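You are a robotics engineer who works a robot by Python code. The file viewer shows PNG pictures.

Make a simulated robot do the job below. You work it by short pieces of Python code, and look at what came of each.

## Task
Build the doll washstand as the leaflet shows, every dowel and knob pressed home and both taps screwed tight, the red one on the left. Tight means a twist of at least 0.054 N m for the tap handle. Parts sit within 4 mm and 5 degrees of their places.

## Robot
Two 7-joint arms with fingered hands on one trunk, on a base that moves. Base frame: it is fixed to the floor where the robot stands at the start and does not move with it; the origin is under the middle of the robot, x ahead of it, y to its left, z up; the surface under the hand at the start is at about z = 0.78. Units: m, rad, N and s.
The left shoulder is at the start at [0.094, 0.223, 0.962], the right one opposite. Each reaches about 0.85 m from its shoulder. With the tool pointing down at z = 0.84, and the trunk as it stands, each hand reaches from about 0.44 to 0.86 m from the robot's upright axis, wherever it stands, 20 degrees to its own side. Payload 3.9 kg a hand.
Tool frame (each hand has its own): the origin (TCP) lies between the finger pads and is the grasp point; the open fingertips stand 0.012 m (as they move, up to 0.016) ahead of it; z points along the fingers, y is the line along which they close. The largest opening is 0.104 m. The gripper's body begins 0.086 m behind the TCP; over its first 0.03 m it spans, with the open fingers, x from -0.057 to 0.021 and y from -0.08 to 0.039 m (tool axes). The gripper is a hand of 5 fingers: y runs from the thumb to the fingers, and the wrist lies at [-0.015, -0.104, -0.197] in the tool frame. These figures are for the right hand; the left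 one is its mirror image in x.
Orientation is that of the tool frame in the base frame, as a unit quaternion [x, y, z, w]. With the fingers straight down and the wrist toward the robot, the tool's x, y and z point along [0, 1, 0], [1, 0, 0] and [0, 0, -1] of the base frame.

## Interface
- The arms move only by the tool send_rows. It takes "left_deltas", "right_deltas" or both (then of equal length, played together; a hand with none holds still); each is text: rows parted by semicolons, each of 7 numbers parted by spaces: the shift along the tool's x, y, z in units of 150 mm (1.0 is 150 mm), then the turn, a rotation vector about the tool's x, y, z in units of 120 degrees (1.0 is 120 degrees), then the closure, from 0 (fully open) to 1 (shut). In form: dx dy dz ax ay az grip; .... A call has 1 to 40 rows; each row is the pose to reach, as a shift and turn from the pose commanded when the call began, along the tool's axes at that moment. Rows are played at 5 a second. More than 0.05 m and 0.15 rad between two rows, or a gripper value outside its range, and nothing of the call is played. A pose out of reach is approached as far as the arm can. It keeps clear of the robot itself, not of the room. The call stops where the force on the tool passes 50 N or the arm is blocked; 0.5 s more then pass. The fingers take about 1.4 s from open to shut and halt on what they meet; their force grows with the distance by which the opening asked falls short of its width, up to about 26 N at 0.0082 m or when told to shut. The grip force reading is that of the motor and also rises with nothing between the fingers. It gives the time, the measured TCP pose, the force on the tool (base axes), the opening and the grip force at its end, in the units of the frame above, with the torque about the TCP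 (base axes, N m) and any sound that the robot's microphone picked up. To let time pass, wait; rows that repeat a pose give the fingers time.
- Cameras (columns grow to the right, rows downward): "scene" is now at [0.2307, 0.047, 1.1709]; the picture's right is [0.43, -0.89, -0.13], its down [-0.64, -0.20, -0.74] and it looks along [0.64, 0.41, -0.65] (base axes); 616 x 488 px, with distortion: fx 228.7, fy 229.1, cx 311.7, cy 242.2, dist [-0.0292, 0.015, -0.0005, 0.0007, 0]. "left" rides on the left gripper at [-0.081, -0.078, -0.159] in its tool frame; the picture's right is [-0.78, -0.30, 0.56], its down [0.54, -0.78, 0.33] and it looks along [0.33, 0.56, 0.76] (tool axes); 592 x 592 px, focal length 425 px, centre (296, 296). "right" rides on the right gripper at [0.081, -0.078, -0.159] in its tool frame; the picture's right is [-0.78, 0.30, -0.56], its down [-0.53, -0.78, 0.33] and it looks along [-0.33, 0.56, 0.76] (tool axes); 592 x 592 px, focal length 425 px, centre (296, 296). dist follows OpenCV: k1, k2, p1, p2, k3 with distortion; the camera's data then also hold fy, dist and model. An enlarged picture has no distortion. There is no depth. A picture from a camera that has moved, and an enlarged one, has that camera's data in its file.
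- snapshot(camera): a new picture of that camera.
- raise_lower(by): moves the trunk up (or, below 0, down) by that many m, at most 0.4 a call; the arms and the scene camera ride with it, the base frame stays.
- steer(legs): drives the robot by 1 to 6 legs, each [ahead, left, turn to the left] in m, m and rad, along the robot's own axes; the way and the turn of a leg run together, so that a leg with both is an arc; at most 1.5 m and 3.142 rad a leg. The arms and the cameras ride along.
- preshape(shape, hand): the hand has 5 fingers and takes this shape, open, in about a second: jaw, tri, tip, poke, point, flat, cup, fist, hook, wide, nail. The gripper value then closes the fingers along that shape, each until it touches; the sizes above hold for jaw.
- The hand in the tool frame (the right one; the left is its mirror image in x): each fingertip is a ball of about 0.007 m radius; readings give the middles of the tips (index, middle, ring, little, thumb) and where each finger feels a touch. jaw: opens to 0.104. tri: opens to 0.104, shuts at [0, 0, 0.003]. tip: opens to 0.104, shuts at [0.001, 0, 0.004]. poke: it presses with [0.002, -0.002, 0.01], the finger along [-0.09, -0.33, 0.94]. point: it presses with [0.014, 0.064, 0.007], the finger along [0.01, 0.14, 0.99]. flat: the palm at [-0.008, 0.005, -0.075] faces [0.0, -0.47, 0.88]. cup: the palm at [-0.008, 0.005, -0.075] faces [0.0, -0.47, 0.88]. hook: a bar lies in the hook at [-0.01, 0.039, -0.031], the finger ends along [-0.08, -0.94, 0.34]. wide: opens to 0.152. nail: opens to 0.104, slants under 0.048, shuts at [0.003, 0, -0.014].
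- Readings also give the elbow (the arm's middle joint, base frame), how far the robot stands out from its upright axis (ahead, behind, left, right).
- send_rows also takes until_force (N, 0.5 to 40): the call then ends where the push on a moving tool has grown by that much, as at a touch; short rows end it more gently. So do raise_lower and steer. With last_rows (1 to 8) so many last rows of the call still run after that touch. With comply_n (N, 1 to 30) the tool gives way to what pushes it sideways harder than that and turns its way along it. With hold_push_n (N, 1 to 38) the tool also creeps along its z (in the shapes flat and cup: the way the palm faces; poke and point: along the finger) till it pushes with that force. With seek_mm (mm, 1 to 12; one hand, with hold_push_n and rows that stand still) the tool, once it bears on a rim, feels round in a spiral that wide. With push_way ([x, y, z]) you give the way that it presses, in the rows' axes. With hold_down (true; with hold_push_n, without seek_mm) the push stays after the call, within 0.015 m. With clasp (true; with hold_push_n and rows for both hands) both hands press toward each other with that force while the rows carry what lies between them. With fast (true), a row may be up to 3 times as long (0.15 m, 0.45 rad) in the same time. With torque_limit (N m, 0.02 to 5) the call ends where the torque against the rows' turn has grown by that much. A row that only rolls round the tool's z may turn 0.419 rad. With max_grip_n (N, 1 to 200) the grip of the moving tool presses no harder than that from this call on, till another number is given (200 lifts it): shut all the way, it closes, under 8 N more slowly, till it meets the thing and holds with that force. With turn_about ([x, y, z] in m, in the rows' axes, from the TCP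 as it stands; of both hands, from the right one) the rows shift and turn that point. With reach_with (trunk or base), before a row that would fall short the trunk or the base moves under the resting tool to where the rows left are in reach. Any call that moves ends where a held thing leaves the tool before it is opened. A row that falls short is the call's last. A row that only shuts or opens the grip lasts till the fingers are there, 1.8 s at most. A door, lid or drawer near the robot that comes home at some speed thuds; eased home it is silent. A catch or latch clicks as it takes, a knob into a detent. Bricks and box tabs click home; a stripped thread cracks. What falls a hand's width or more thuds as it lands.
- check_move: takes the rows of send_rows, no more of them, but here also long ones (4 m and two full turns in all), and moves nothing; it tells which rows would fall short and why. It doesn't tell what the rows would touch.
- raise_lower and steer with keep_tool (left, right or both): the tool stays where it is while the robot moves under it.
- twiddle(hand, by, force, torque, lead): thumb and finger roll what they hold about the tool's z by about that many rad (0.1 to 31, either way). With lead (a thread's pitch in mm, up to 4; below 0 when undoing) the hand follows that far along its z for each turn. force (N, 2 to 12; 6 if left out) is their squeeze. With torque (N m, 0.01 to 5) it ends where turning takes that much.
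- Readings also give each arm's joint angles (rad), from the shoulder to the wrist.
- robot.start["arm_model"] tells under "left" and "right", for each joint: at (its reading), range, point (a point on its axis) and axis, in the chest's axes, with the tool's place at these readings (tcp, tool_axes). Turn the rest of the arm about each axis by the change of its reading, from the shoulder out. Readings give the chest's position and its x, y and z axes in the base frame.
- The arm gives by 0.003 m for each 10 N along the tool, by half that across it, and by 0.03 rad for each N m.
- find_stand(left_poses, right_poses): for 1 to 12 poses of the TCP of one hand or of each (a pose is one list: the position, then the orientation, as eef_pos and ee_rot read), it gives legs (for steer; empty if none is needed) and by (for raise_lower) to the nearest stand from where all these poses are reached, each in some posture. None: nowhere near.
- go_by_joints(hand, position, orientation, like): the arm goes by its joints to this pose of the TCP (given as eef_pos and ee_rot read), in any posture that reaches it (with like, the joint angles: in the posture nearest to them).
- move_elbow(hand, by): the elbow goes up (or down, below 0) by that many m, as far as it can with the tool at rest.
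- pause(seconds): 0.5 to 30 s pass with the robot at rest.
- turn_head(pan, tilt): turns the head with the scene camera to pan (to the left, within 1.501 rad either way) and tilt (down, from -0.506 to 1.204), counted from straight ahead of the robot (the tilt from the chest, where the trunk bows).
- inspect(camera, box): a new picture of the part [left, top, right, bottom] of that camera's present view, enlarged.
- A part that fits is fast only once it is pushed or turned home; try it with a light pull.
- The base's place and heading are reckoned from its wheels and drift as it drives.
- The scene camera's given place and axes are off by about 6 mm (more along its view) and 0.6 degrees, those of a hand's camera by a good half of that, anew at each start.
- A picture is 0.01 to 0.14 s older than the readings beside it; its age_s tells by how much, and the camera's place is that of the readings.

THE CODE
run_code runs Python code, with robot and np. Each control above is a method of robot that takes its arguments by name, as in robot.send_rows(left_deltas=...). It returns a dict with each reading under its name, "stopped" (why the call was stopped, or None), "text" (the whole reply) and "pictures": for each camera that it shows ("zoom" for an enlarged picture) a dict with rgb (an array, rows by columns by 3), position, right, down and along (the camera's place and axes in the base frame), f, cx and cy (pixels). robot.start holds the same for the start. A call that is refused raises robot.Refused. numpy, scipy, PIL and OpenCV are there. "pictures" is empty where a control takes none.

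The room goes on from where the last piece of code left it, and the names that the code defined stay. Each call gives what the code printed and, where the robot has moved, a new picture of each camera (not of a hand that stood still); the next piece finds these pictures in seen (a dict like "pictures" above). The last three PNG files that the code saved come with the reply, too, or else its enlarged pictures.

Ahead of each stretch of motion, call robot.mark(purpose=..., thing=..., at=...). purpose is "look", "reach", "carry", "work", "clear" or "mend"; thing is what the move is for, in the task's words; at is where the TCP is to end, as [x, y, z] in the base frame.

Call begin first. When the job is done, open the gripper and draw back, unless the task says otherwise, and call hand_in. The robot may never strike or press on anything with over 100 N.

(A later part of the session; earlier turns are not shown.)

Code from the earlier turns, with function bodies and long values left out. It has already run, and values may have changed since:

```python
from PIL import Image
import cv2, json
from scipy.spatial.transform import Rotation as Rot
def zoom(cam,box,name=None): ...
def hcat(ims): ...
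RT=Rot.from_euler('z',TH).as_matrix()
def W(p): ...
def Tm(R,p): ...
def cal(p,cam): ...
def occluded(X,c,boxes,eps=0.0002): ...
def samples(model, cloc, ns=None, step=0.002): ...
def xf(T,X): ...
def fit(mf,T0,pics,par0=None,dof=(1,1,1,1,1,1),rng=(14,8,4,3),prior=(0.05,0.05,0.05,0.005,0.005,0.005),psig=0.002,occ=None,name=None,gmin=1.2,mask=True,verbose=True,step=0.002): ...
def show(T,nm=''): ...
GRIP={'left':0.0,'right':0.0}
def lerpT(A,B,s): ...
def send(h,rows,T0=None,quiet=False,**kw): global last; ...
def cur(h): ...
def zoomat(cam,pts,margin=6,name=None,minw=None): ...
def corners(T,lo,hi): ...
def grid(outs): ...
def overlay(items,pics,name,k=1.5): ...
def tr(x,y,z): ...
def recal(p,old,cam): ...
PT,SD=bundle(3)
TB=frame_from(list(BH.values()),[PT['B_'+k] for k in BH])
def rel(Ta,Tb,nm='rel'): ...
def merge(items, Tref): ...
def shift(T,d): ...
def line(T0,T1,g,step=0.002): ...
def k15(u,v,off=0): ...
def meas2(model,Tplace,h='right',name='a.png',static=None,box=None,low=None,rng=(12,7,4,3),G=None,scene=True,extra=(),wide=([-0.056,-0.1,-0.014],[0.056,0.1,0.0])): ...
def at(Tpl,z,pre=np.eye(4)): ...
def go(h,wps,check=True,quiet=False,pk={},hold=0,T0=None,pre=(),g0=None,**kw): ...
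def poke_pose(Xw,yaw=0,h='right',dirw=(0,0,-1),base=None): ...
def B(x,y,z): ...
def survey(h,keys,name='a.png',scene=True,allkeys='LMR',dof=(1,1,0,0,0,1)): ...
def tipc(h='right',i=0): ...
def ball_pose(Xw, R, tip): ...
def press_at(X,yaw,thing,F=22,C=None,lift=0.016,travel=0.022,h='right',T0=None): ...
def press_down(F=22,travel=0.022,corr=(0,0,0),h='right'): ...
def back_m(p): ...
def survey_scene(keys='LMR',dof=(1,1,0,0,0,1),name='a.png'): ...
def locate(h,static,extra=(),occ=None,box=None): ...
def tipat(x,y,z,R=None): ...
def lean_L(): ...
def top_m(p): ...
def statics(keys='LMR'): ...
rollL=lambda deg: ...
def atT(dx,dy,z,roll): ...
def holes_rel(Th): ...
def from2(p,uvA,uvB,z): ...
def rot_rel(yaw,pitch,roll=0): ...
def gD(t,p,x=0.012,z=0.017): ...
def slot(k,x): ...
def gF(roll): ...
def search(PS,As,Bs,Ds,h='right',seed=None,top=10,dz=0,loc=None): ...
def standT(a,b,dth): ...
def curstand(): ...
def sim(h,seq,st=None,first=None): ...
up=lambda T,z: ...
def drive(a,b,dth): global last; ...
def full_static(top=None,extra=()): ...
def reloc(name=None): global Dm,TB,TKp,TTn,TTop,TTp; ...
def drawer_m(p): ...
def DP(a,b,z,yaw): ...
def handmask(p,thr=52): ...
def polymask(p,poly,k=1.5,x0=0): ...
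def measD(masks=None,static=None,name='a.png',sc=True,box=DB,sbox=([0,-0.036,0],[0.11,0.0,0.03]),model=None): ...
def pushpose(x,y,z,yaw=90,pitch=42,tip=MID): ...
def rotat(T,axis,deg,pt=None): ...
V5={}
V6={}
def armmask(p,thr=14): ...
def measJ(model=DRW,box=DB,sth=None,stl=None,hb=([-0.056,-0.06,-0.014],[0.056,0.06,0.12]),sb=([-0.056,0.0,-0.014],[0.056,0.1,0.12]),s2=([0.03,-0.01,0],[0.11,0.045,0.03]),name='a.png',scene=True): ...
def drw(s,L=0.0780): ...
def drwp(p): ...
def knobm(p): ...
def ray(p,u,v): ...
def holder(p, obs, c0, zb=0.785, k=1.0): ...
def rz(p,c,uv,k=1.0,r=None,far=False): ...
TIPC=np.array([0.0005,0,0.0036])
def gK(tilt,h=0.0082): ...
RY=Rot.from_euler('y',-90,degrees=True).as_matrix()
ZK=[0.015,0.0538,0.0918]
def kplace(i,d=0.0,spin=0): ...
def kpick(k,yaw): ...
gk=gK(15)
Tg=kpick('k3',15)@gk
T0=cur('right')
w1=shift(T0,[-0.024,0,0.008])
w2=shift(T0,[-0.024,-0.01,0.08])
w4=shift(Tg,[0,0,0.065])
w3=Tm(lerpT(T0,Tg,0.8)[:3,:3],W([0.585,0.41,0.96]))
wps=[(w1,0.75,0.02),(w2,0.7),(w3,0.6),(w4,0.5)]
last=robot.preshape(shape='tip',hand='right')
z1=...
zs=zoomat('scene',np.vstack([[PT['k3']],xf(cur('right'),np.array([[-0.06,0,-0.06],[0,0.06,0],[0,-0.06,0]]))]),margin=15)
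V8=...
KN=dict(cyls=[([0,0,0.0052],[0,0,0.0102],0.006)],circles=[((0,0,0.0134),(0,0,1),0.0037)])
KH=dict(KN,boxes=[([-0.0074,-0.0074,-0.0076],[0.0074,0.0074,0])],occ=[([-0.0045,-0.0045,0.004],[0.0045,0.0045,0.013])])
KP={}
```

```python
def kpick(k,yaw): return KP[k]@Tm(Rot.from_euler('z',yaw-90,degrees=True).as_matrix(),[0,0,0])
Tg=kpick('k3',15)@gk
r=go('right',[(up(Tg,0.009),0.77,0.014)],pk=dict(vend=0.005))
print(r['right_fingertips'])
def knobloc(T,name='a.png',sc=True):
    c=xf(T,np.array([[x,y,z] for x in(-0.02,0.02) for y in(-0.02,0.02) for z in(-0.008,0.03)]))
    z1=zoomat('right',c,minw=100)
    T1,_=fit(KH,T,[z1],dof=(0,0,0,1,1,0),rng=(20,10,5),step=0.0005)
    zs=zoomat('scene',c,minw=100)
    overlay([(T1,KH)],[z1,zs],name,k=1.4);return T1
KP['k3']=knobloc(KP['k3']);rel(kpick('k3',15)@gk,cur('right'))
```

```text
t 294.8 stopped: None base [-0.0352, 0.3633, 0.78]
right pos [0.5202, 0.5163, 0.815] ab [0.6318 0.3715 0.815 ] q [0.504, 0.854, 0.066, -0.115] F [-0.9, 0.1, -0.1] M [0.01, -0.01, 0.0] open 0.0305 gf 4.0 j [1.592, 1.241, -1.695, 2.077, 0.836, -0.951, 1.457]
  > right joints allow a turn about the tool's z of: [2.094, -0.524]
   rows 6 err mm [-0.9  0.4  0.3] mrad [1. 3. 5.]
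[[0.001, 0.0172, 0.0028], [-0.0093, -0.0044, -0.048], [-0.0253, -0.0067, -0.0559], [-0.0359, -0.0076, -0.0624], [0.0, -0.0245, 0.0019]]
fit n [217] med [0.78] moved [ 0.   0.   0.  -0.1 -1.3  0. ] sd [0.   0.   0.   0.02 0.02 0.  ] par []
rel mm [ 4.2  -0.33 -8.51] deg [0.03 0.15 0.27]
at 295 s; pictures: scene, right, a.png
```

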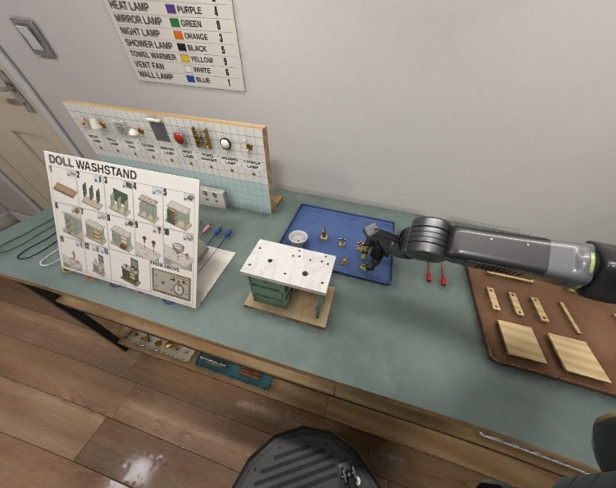

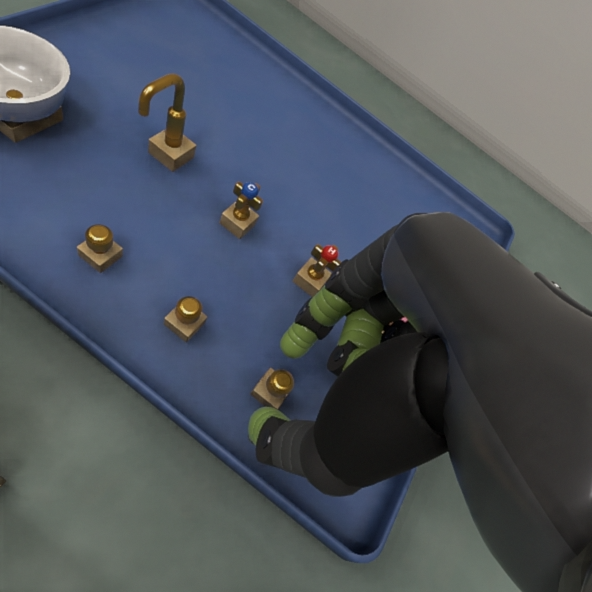

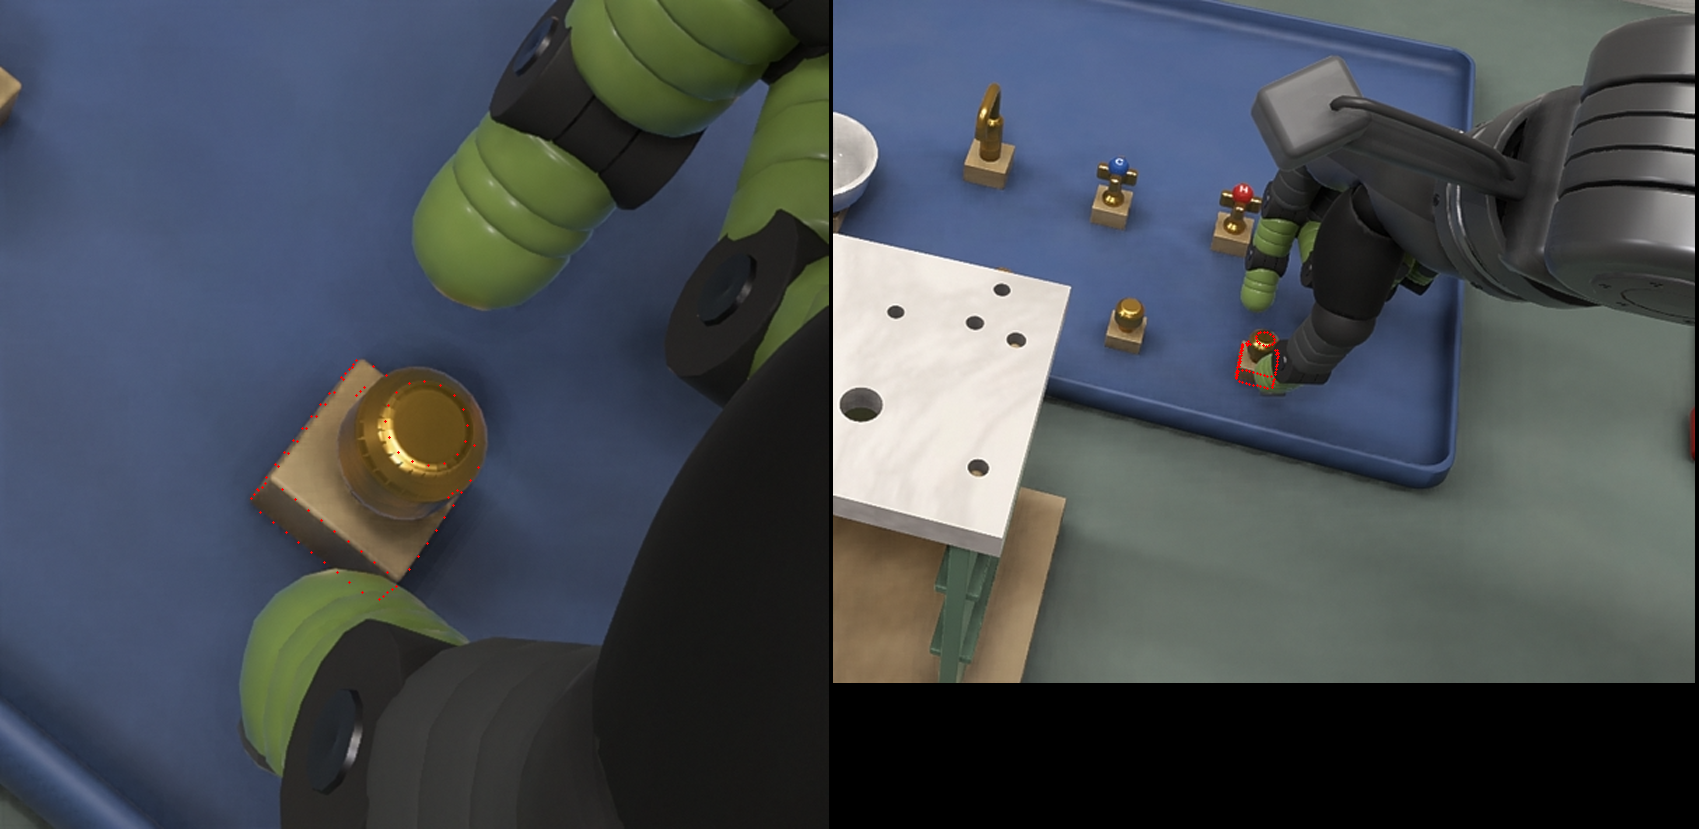

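```python
d_=KP['k1'][:3,3]-Tm(RT,W([0.6313,0.3722,0.7926]))[:3,3];yawrow=np.degrees(np.arctan2(-(RT.T@d_)[0],(RT.T@d_)[1]));print(yawrow)
Trow=Tm(RT@Rot.from_euler('z',yawrow,degrees=True).as_matrix(),KP['k3'][:3,3])
def rowm(ks,holders=(0,1,2)):
    HB=dict(boxes=KH['boxes'])
    return merge([(Trow@tr(0,0.055*i,0),KH if i in ks else HB) for i in holders],Trow)
def rowloc(ks,name='a.png'):
    zz=[zoomat('right',xf(Trow@tr(0,0.055*i,0),np.array([[x,y,z] for x in(-0.012,0.012) for y in(-0.012,0.012) for z in(-0.008,0.016)])),minw=100) for i in range(3)]
    m=rowm(ks);T,_=fit(m,Trow,zz,dof=(0,0,1,1,1,1),rng=(20,10,5),step=0.0005);show(T)
    overlay([(T,m)],zz,name,k=1.0);return T
Trow=rowloc((0,1,2))
KP['k3']=Trow.copy();rel(kpick('k3',15),cur('right'));rel(kpick('k3',15),kpick('k3',15)@gk)
```

```text
-0.7962253473332027
fit n [206, 213, 209] med [0.76, 0.9, 0.88] moved [ 0.   0.   1.2  0.  -0.  -0.2] sd [0.   0.   0.23 0.02 0.01 0.03] par []
 ab [0.6312 0.3709 0.7924] rpy [ 0.    0.   -0.73]
rel mm [-0.47 -0.36 21.1 ] deg [-179.9   -15.15 -179.55]
rel mm [ 1.41 -0.   11.55] deg [180. -15. 180.]
at 295 s; pictures: a.png
```

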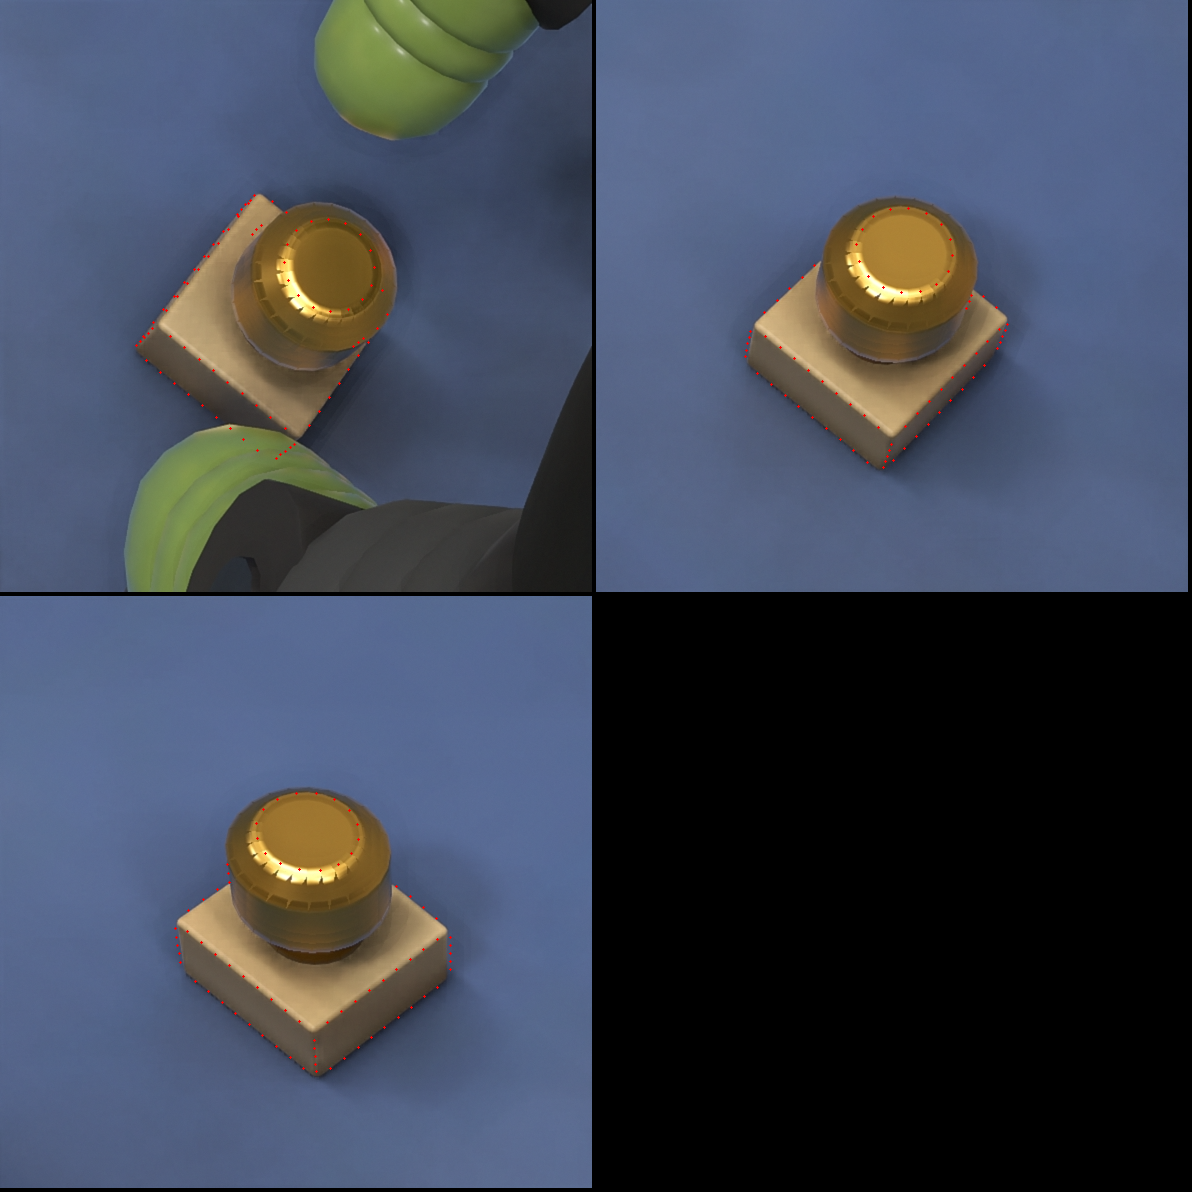

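```python
Tg=kpick('k3',15)@gk
T0=cur('right');T1=Tm(Tg[:3,:3],[Tg[0,3],Tg[1,3],T0[2,3]-0.003])
r=send('right',[(T1,0.8)]+line(T1,Tg,0.8,0.003),T0,until_force=3,max_grip_n=8)
print(r['right_fingertips'])
Trow=rowloc((0,1,2));KP['k3']=Trow.copy();Tc=cur('right');D=rel(kpick('k3',15),Tc);print('ball mid in knob frame',(xf(D,TIPC[None])[0]*1000).round(2))
```

```text
t 296.1 stopped: None base [-0.0352, 0.3633, 0.78]
right pos [0.5222, 0.5159, 0.8046] ab [0.6336 0.3707 0.8046] q [0.505, 0.854, 0.064, -0.112] F [-0.3, -0.3, 0.3] M [-0.03, 0.0, -0.01] open 0.023 gf 0.0 j [1.569, 1.236, -1.7, 2.063, 0.81, -0.939, 1.47]
  > right joints allow a turn about the tool's z of: [2.094, -0.524]
[[-0.0007, 0.0173, 0.0035], [-0.0089, -0.004, -0.0468], [-0.0253, -0.0067, -0.0559], [-0.0359, -0.0076, -0.0624], [-0.0004, -0.0182, 0.0031]]
fit n [181, 211, 209] med [0.68, 0.99, 0.98] moved [ 0.   0.  -2.1  0.6  0.7  0.1] sd [0.   0.   0.24 0.02 0.01 0.04] par []
 ab [0.6318 0.3715 0.7924] rpy [ 0.    0.   -0.85]
rel mm [ 1.64  1.36 11.96] deg [-179.8   -14.87 -179.81]
ball mid in knob frame [0.23 1.35 8.61]
at 296 s; pictures: scene, right, a.png
```

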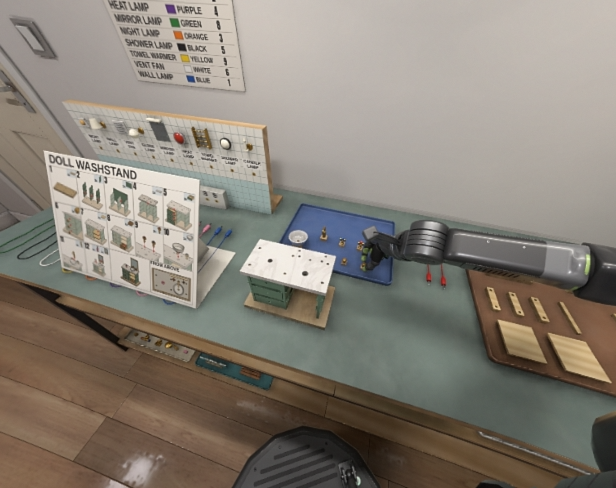

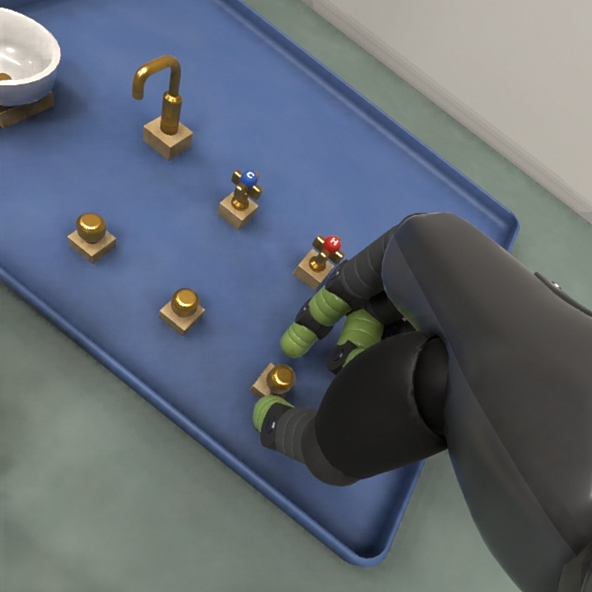

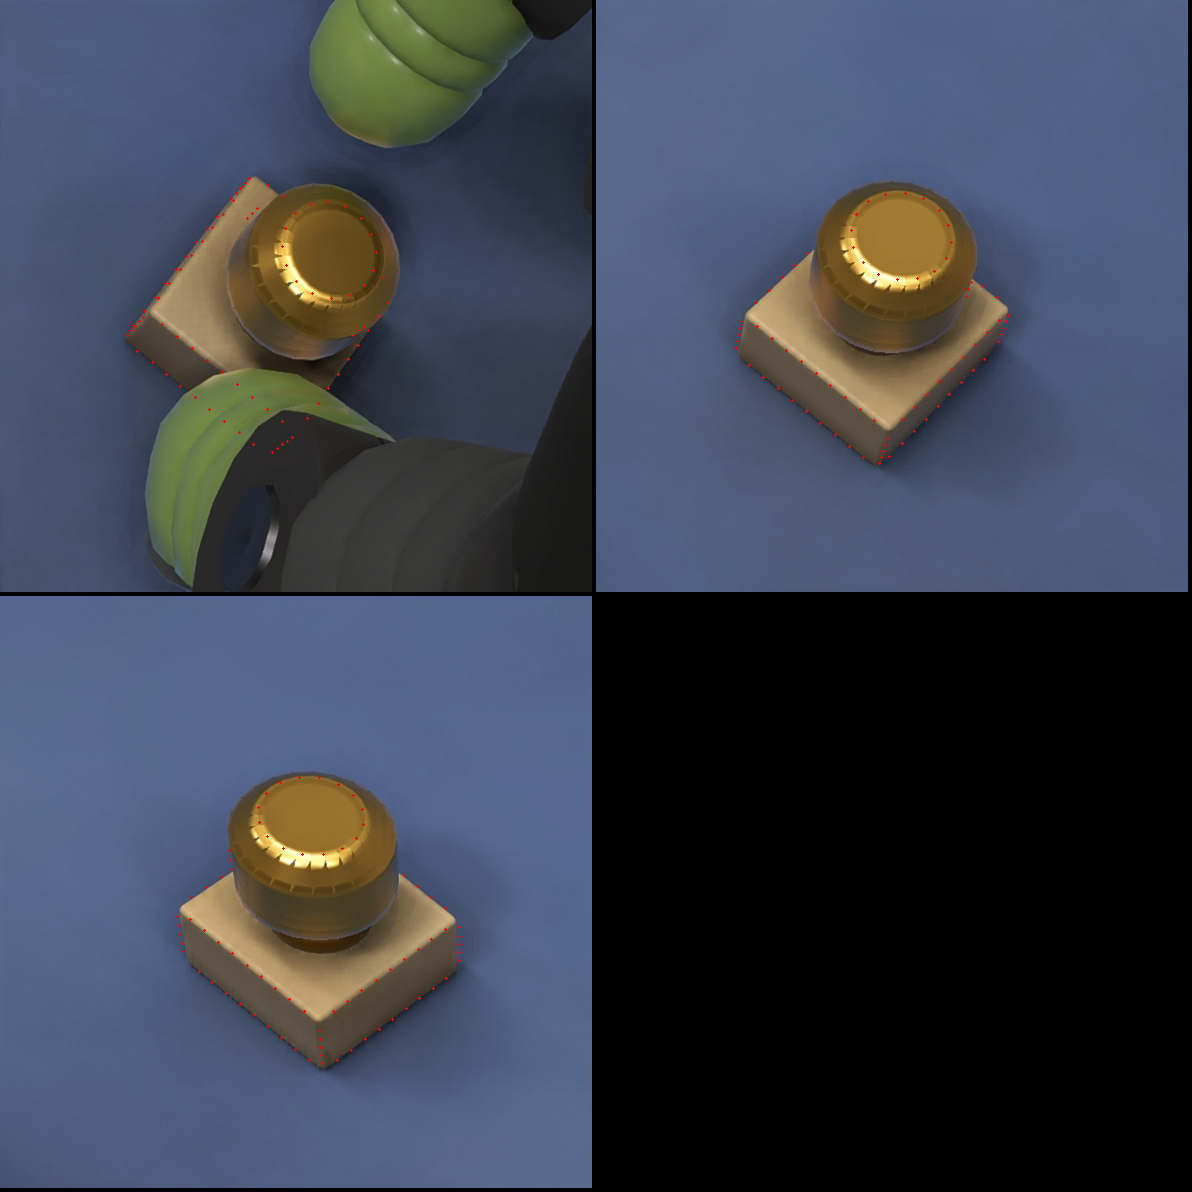

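```python
V9={k:cal(zoom('right',b),'right') for k,b in dict(spout=[110,50,220,160],tapC=[192,148,292,248],tapH=[270,213,370,313]).items()}
TIPC=np.array([0.0,0,0.0035]);gk=gK(15)
Kp=kpick('k3',15);T0=cur('right');T1=Kp@tr(-0.0007,-0.001,-0.0004)@np.linalg.inv(Kp)@T0
r=send('right',[(T1,0.84),(T1,1.0),(T1,1.0)],T0,max_grip_n=8)
print(r['right_fingertips'])
Trow=rowloc((0,1,2));KP['k3']=Trow.copy();Tc=cur('right');D=rel(kpick('k3',15),Tc);print('ball mid in knob frame',(xf(D,TIPC[None])[0]*1000).round(2));Gp=np.linalg.inv(D)
```

```text
t 298.0 stopped: None base [-0.0352, 0.3633, 0.78]
right pos [0.5218, 0.5148, 0.8048] ab [0.6329 0.3697 0.8048] q [0.505, 0.853, 0.064, -0.112] F [-0.7, -0.3, -0.2] M [0.0, 0.01, 0.0] open 0.0083 gf 8.6 j [1.569, 1.236, -1.7, 2.066, 0.808, -0.941, 1.473]
  > left_mean force: [0.12, -0.19, 0.17]
  > right_mean force: [-0.14, -0.03, -0.31]
  > right_touch: [[0.0016, 0.0065, 0.0036], -, -, -, [-0.0001, -0.0052, 0.0027]]
  > right joints allow a turn about the tool's z of: [2.094, -0.524]
[[0.0007, 0.0105, 0.004], [-0.0092, -0.0029, -0.0537], [-0.0244, -0.0079, -0.062], [-0.036, -0.0071, -0.0669], [0.0005, -0.0113, 0.0028]]
fit n [148, 212, 209] med [0.67, 0.78, 0.81] moved [ 0.   0.   2.   0.  -0.3  0.8] sd [0.   0.   0.25 0.02 0.01 0.04] par []
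 ab [0.6319 0.3712 0.7933] rpy [ 0.    0.   -0.73]
rel mm [ 1.34  0.54 11.5 ] deg [-179.92  -14.85 -179.86]
ball mid in knob frame [0.45 0.53 8.11]
at 298 s; pictures: scene, right, a.png
```

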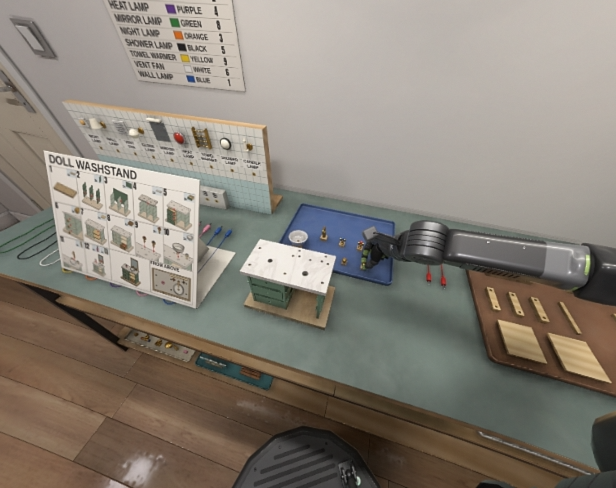

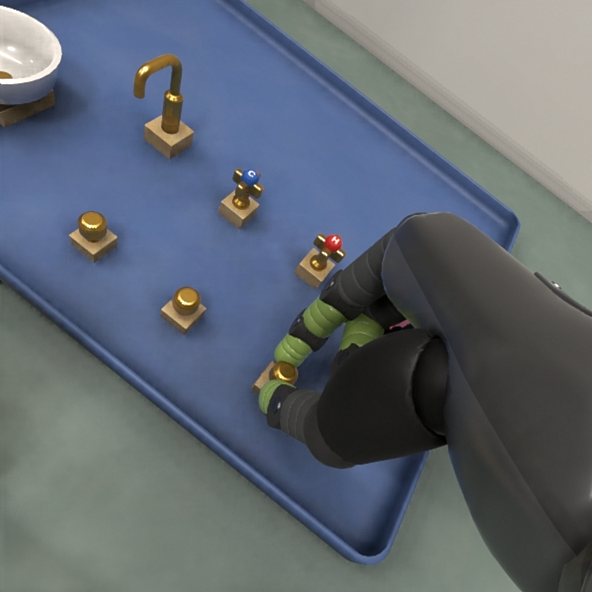

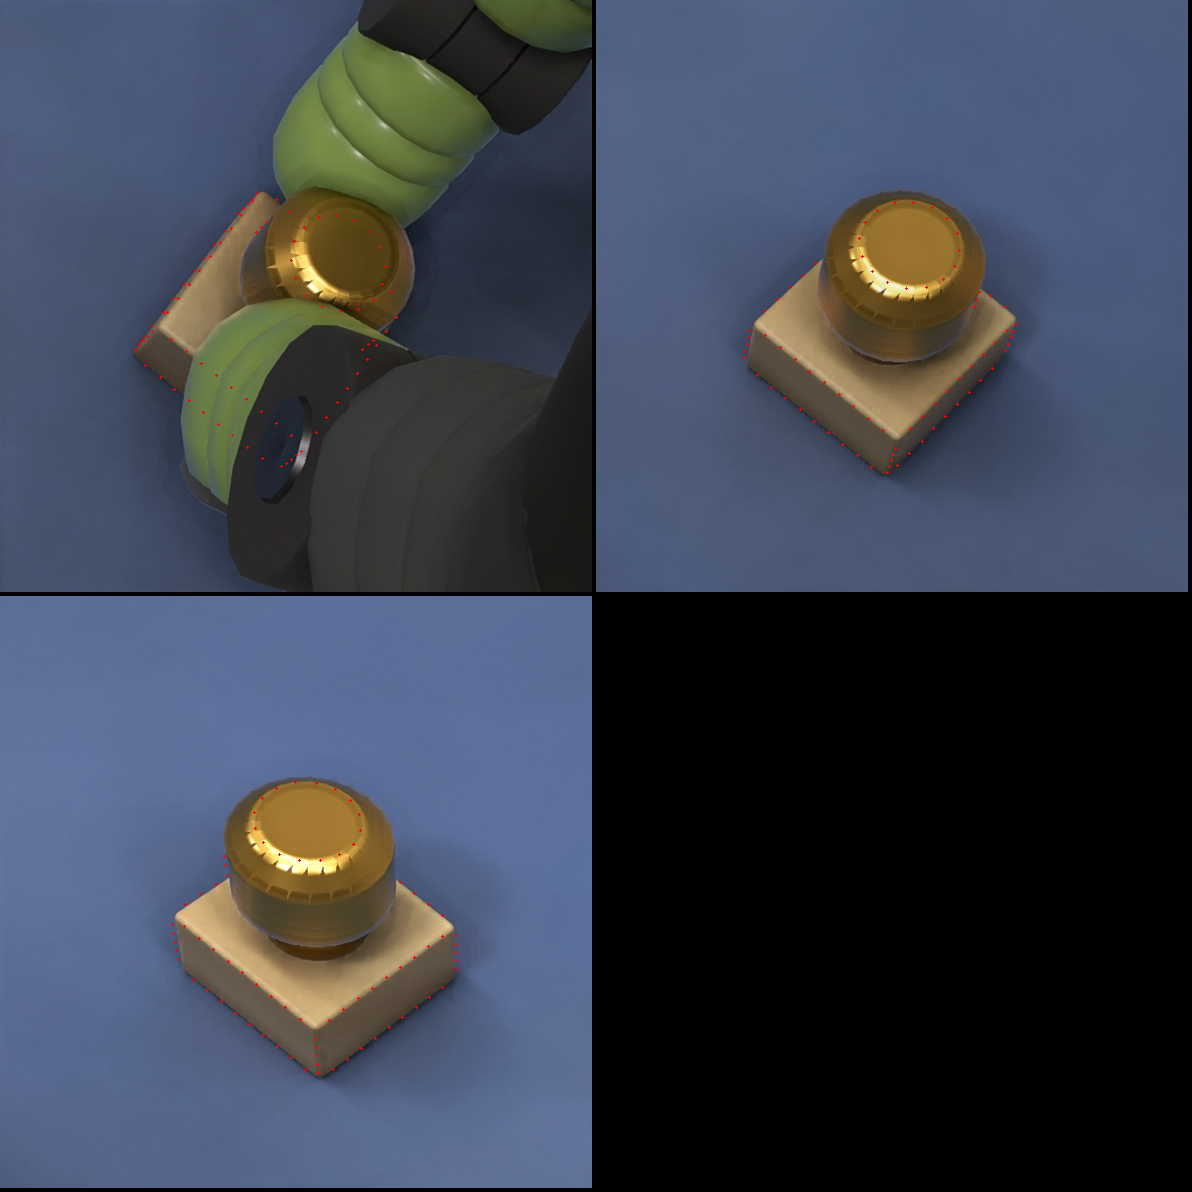

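```python
robot.mark(purpose='carry',thing='first knob',at=list(map(float,(kplace(0)@gk)[:3,3])))
T0=cur('right')
r=go('right',[(up(T0,0.008),1.0,0.004),(up(T0,0.04),1.0,0.015)],pk=dict(vend=0.003,blend=0))
print(r['right_fingertips'])
Tc=cur('right');Tk=Tc@Gp
c=xf(Tk,np.array([[x,y,z] for x in(-0.012,0.012) for y in(-0.012,0.012) for z in(-0.01,0.016)]))
z1=zoomat('right',c,minw=70);zs=zoomat('scene',c,minw=50)
KNP=dict(cyls=KN['cyls']+[([0,0,-0.005],[0,0,0],0.002)],circles=KN['circles']+[((0,0,0),(0,0,1),0.004),((0,0,-0.005),(0,0,1),0.002)])
overlay([(Tk,KNP)],[z1,zs],'a.png',k=1.5)
```

```text
t 299.4 stopped: None base [-0.0352, 0.3633, 0.78]
right pos [0.5201, 0.5151, 0.8433] ab [0.6314 0.3704 0.8433] q [0.505, 0.853, 0.065, -0.111] F [0.8, 0.4, 0.6] M [-0.02, -0.01, 0.0] open 0.0083 gf 8.0 j [1.634, 1.257, -1.648, 2.098, 0.915, -1.014, 1.408]
  > right_touch: [[0.0008, 0.0064, 0.0036], -, -, -, [-0.0004, -0.0041, 0.003]]
  > right joints allow a turn about the tool's z of: [1.92, -0.698]
   rows 5 err mm [-0.7 -0.5 -2. ] mrad [-1. -0.  2.]
[[0.0007, 0.0105, 0.004], [-0.009, -0.0021, -0.0579], [-0.0249, -0.0043, -0.0661], [-0.0371, -0.0051, -0.0706], [0.0005, -0.0113, 0.0028]]
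at 299 s; pictures: scene, right, a.png
```

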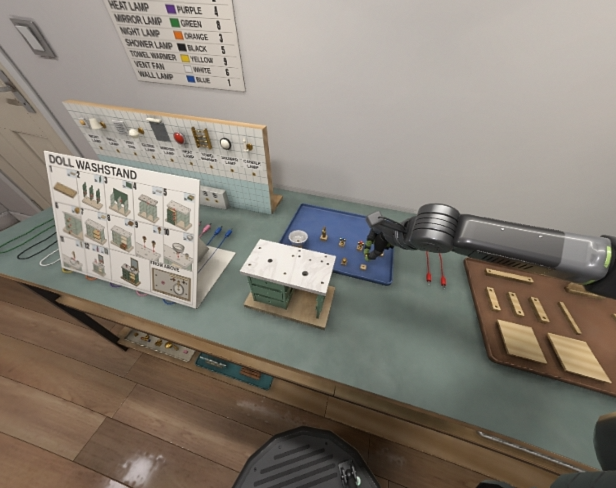

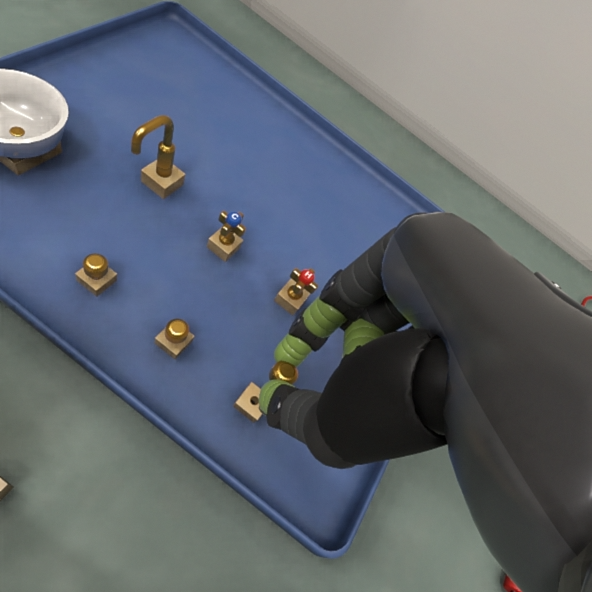

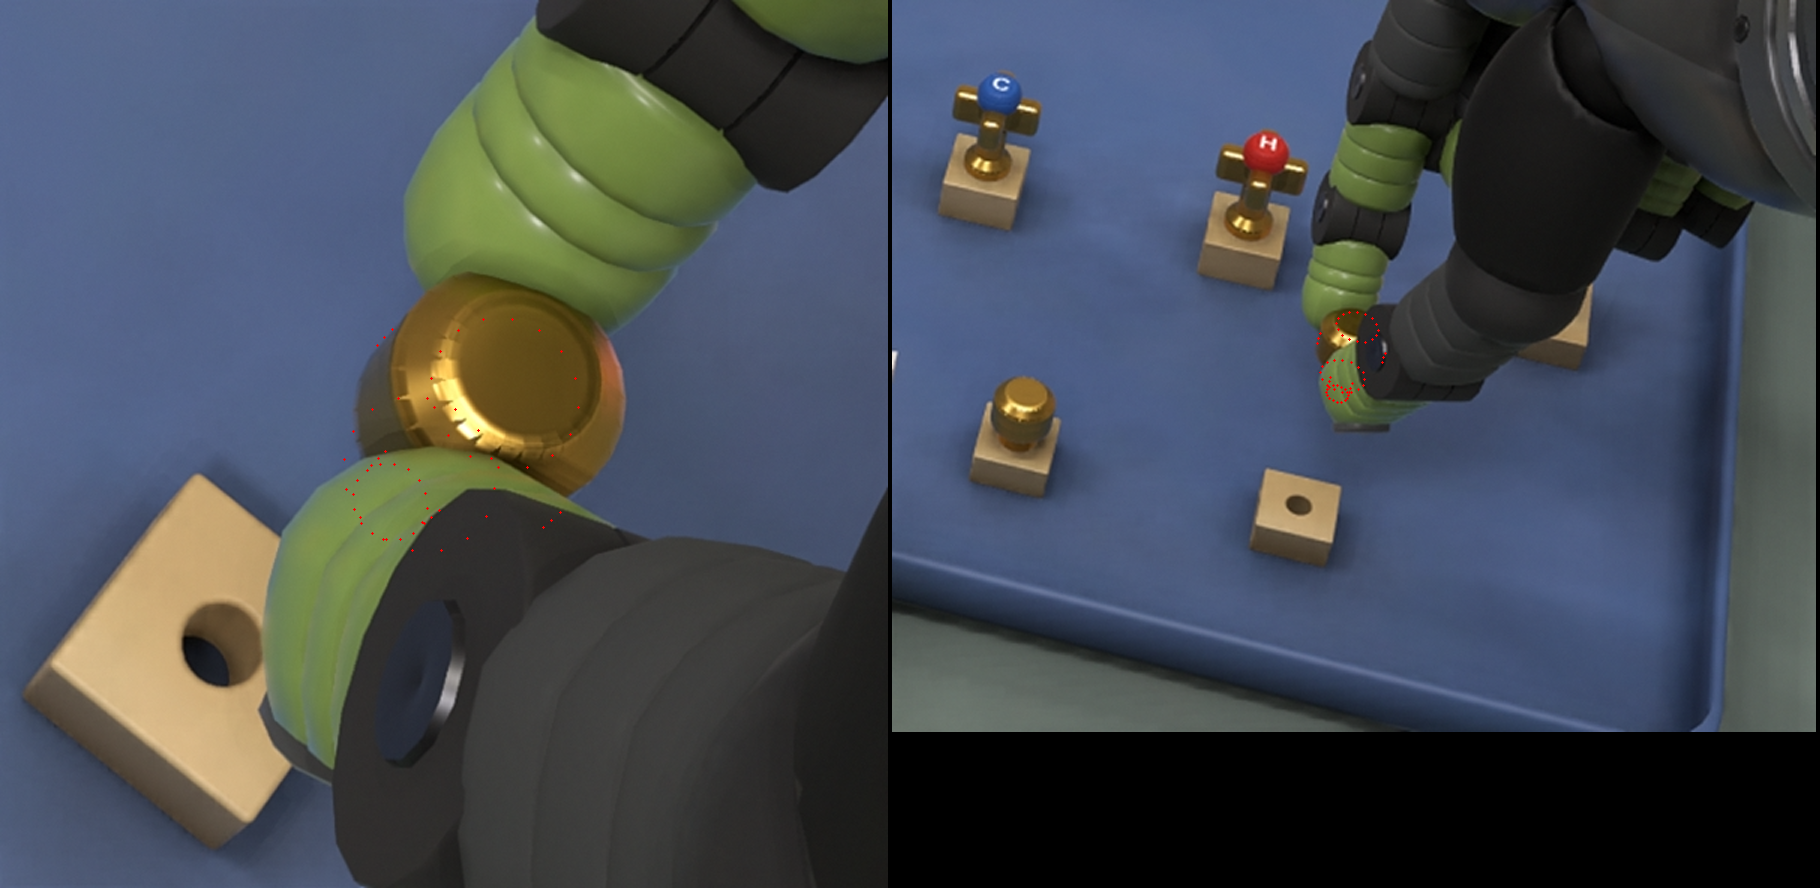

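```python
if '_samples0' not in globals(): _samples0=samples;_occluded0=occluded
def lathe(prof,rings,sil=None,org=(0,0,0),step=0.0004):
    return dict(lathes=[dict(prof=np.array(prof,float),rings=rings,sil=sil,org=np.array(org,float))],occ=[dict(prof=np.array(prof,float),org=np.array(org,float))])
def samples(model,cloc,ns=None,step=0.002):
    base={k:v for k,v in model.items() if k in('boxes','lines','cyls','circles') and len(v)}
    if base: X,Tn,ns=_samples0(base,cloc,ns,step);X=[X];Tn=[Tn]
    else: X=[];Tn=[]
    for L in model.get('lathes',[]):
        pr=L['prof'];c=cloc-L['org'];rho=np.hypot(c[0],c[1]);ph=np.arctan2(c[1],c[0])
        for i in L['rings']:
            r,z=pr[i];t=np.arange(72)*2*np.pi/72
            X.append(L['org']+np.c_[r*np.cos(t),r*np.sin(t),np.full(72,z)]);Tn.append(np.c_[-np.sin(t),np.cos(t),0*t])
        for i in (L['sil'] if L['sil'] is not None else range(len(pr)-1)):
            (r0,z0),(r1,z1)=pr[i],pr[i+1];nr,nz=z1-z0,-(r1-r0)
            cs=(r0-nz/nr*(c[2]-z0))/rho if abs(nr)>1e-7 else 9
            for sg in(-1,1):
                s=(np.arange(8)+0.5)/8
                if abs(cs)>=1: X.append(np.tile(L['org']+[0,0,(z0+z1)/2-1e-4],(8,1))+[0,0,10]);Tn.append(np.tile([0,0,1.],(8,1)));continue
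                f=ph+sg*np.arccos(cs);a=np.array([r0*np.cos(f),r0*np.sin(f),z0]);b=np.array([r1*np.cos(f),r1*np.sin(f),z1])
                X.append(L['org']+a+s[:,None]*(b-a));Tn.append(np.tile((b-a)/np.linalg.norm(b-a),(8,1)))
    return np.vstack(X),np.vstack(Tn),ns
def occluded(X,cl,boxes):
    bx=[b for b in boxes if not isinstance(b,dict)]
    o=_occluded0(X,cl,bx) if bx else np.zeros(len(X),bool)
    for L in boxes:
        if not isinstance(L,dict): continue
        pr=L['prof'];d=cl-X;d/=np.linalg.norm(d,axis=1,keepdims=True)
        Q=X[:,None]+np.arange(0.0003,0.05,0.0003)[None,:,None]*d[:,None]-L['org']
        zz=pr[:,1]+np.arange(len(pr))*1e-9
        rr=np.interp(Q[...,2],zz,pr[:,0],left=-1,right=-1)
        o|=((np.hypot(Q[...,0],Q[...,1])<rr-0.00008)&(Q[...,2]<zz[-1]-5e-5)&(Q[...,2]>zz[0]+5e-5)).any(1)
    return o
def knobL(p,peg=False):
    R,z0,z1,zt,rt=p
    pr=([(0.002,-0.0055),(0.002,-1e-5)] if peg else [])+[(0.004,0),(0.004,0.001),(0.003,0.0015),(0.003,0.003),(R-0.0016,z0-0.0016),(R,z0),(R,z1),(rt,zt)]
    o=2 if peg else 0
    return lathe(pr,[o+5,o+6,o+7]+([0,2] if peg else []),[o+5,o+6]+([0] if peg else []))
pk_=np.array([0.006,0.0048,0.0107,0.0133,0.0039]);outs=[];res_=[]
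for p,k in [(V5['knob'],'k3'),(V6['knob'],'k3'),(V8['k1'],'k1'),(V8['k3'],'k3')]:
    T0_=Tm(RT,W([0.6312,0.3723,0.7926])) if k=='k3' else KP['k1']
    big=p['f']>2280 and False
    T,_=fit(knobL(pk_),T0_,[p],dof=(0,0,0,1,1,0),rng=(40,20,10),mask=False,verbose=False)
    T,pp=fit(knobL,T,[p],par0=pk_,dof=(0,0,0,1,1,0),rng=(8,5),mask=False,psig=0.0001);res_.append((T,pp,p))
for T,pp,p in res_:
    overlay([(T,knobL(pp))],[p],'t.png',k=1.4);outs.append(np.array(Image.open('t.png')))
Image.fromarray(grid(outs)).save('a.png')
```

```text
fit n [209] med [0.52] moved [ 0.  0.  0. -0. -0.  0.] sd [0.   0.   0.   0.04 0.07 0.  ] par [ 5.96  4.8  10.78 13.12  3.85]
fit n [198] med [0.4] moved [0.  0.  0.  0.  0.1 0. ] sd [0.   0.   0.   0.06 0.11 0.  ] par [ 6.    4.78 10.8  12.98  3.86]
fit n [199] med [0.35] moved [ 0.  0.  0. -0. -0. -0.] sd [0.   0.   0.   0.03 0.03 0.  ] par [ 5.95  4.83 10.71 13.25  3.86]
fit n [198] med [0.55] moved [ 0.  0.  0. -0.  0.  0.] sd [0.   0.   0.   0.03 0.01 0.  ] par [ 5.96  5.52 10.64 13.33  3.91]
at 299 s; pictures: t.png, a.png
```

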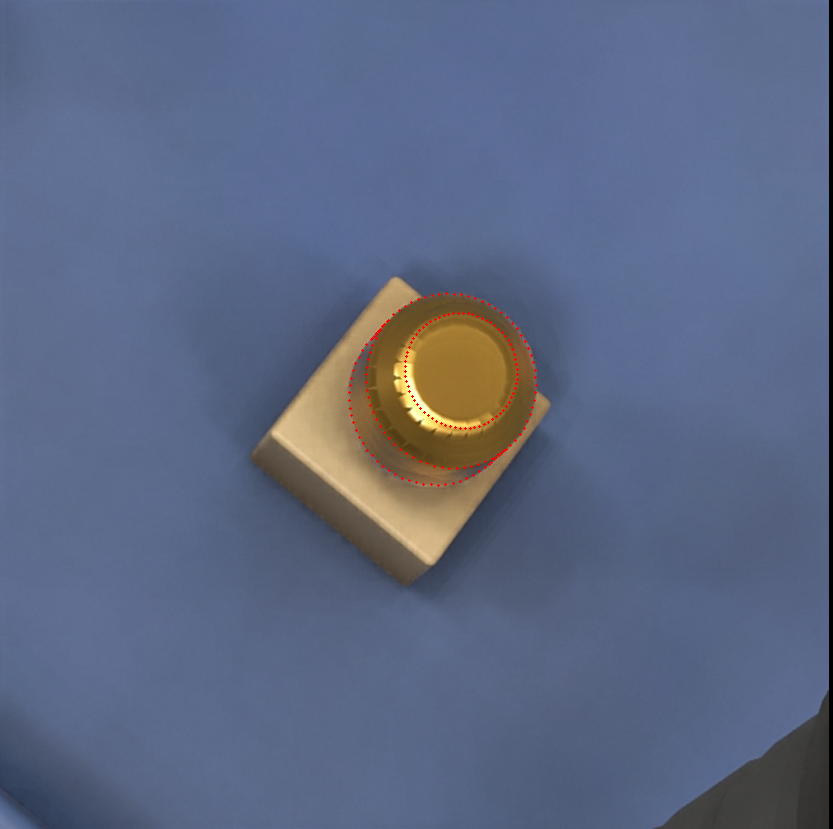

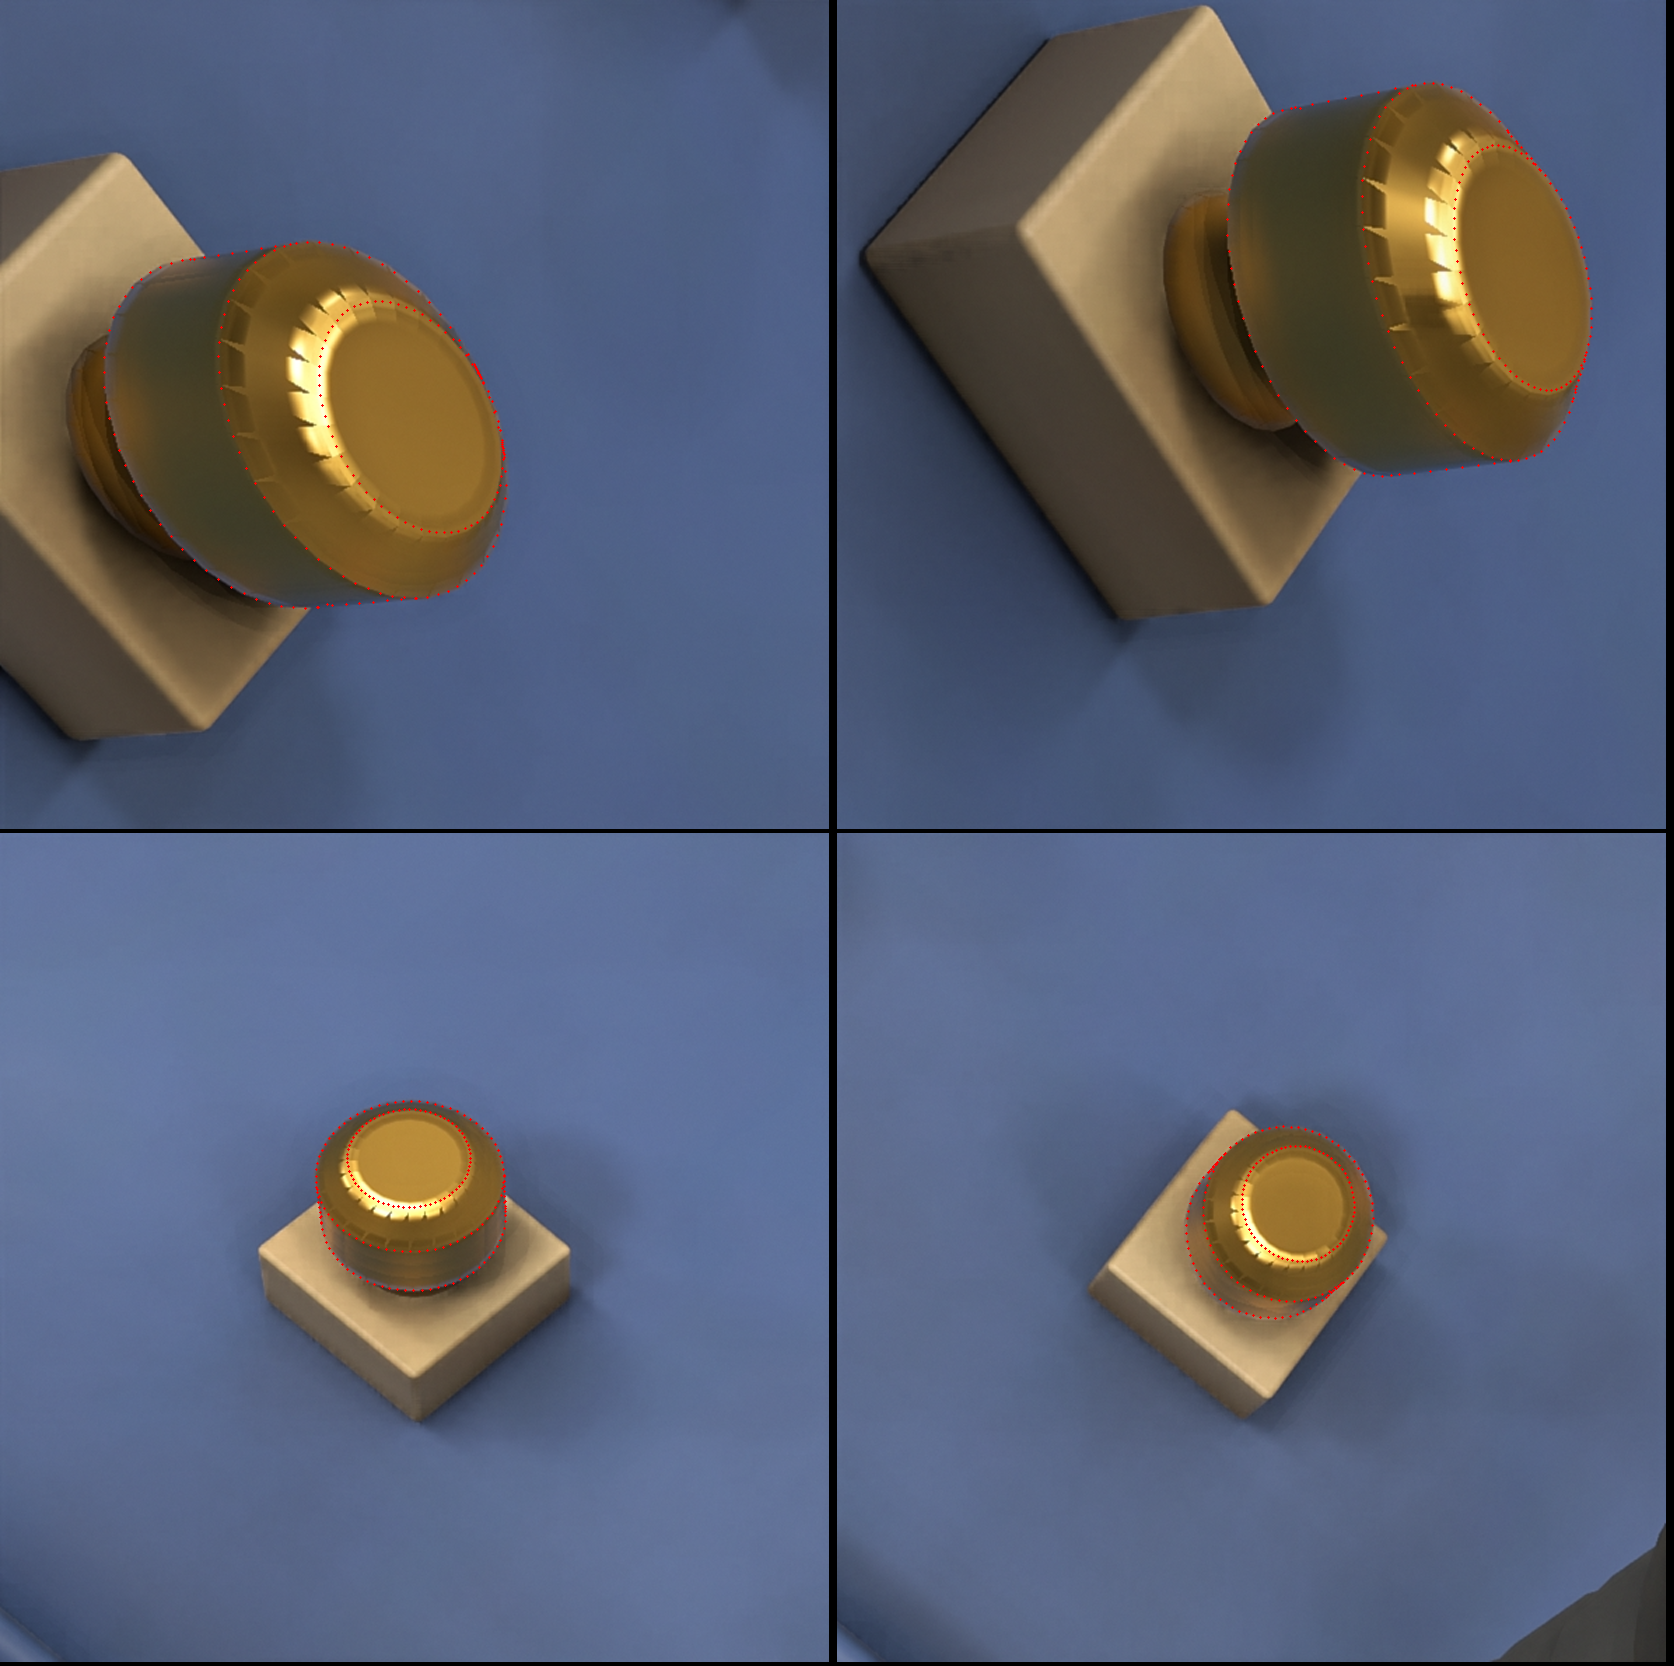

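```python
pk_=np.array([0.00596,0.0048,0.01075,0.01315,0.00387])
KL=knobL(pk_);KLP=knobL(pk_,True)
def shiftm(m,dz):
    f=lambda L:dict(L,org=L['org']+[0,0,dz]);return dict(lathes=[f(L) for L in m['lathes']],occ=[f(L) for L in m['occ']])
def handmask2(p):
    im=p['rgb'].astype(int);dark=(im.max(2)<90)&(im.max(2)-im.min(2)<7)
    lime=(im[...,1]>im[...,2]*1.35)&(im[...,1]>im[...,0]*1.08)&(im[...,0]>im[...,2]*1.1)
    m=cv2.morphologyEx((dark|lime).astype(np.uint8),cv2.MORPH_OPEN,np.ones((21,21),np.uint8))
    q=dict(p);q['nohm']=True;q['mask']=cv2.dilate(m,np.ones((9,9),np.uint8))>0;return q
def inhand(model=None,zc=0.008,name='a.png',show_=None,half=0.012,zr=(-0.01,0.016),ycen=None,rng=(20,12,6,4)):
    model=model or KL
    Tc=cur('right');Tk=Tc@Gp
    c=xf(Tk,np.array([[x,y,z] for x in(-half,half) for y in(-half,half) for z in zr]))
    z1=handmask2(zoomat('right',c,minw=70));m=shiftm(model,-zc)
    T,_=fit(m,Tk@tr(0,0,zc),[z1],dof=(1,1,0,1,1,1),rng=rng,prior=(0.1,0.1,0.1,0.0003,0.0003,0.0003))
    cen=xf(np.linalg.inv(Tc),T[None,:3,3])[0]
    if ycen is not None:
        d=T[:3,3]-np.array(z1['position']);d/=np.linalg.norm(d);dy=(Tc[:3,:3].T@d)[1];T[:3,3]+=d*(ycen-cen[1])/dy
        print('depth shift mm',round((ycen-cen[1])/dy*1000,2));cen=xf(np.linalg.inv(Tc),T[None,:3,3])[0]
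    T=T@tr(0,0,-zc);ax=Tc[:3,:3].T@T[:3,2]
    print('centre in tool',(cen*1000).round(2),'axis tilt x,y deg',np.degrees(np.arctan2(ax[0],-ax[2])).round(1),np.degrees(np.arctan2(ax[1],-ax[2])).round(1))
    if name: overlay([(T,show_ or KLP)],[z1],name,k=1.5)
    return np.linalg.inv(Tc)@T
G1=inhand()
```

```text
fit n [137] med [1.08] moved [ 81.2 -42.9  -0.    0.6   1.5  -0.4] sd [8.08 4.61 0.   0.09 0.22 0.47] par []
centre in tool [-0.28  1.01  3.91] axis tilt x,y deg 17.3 -4.9
at 299 s; pictures: a.png
```

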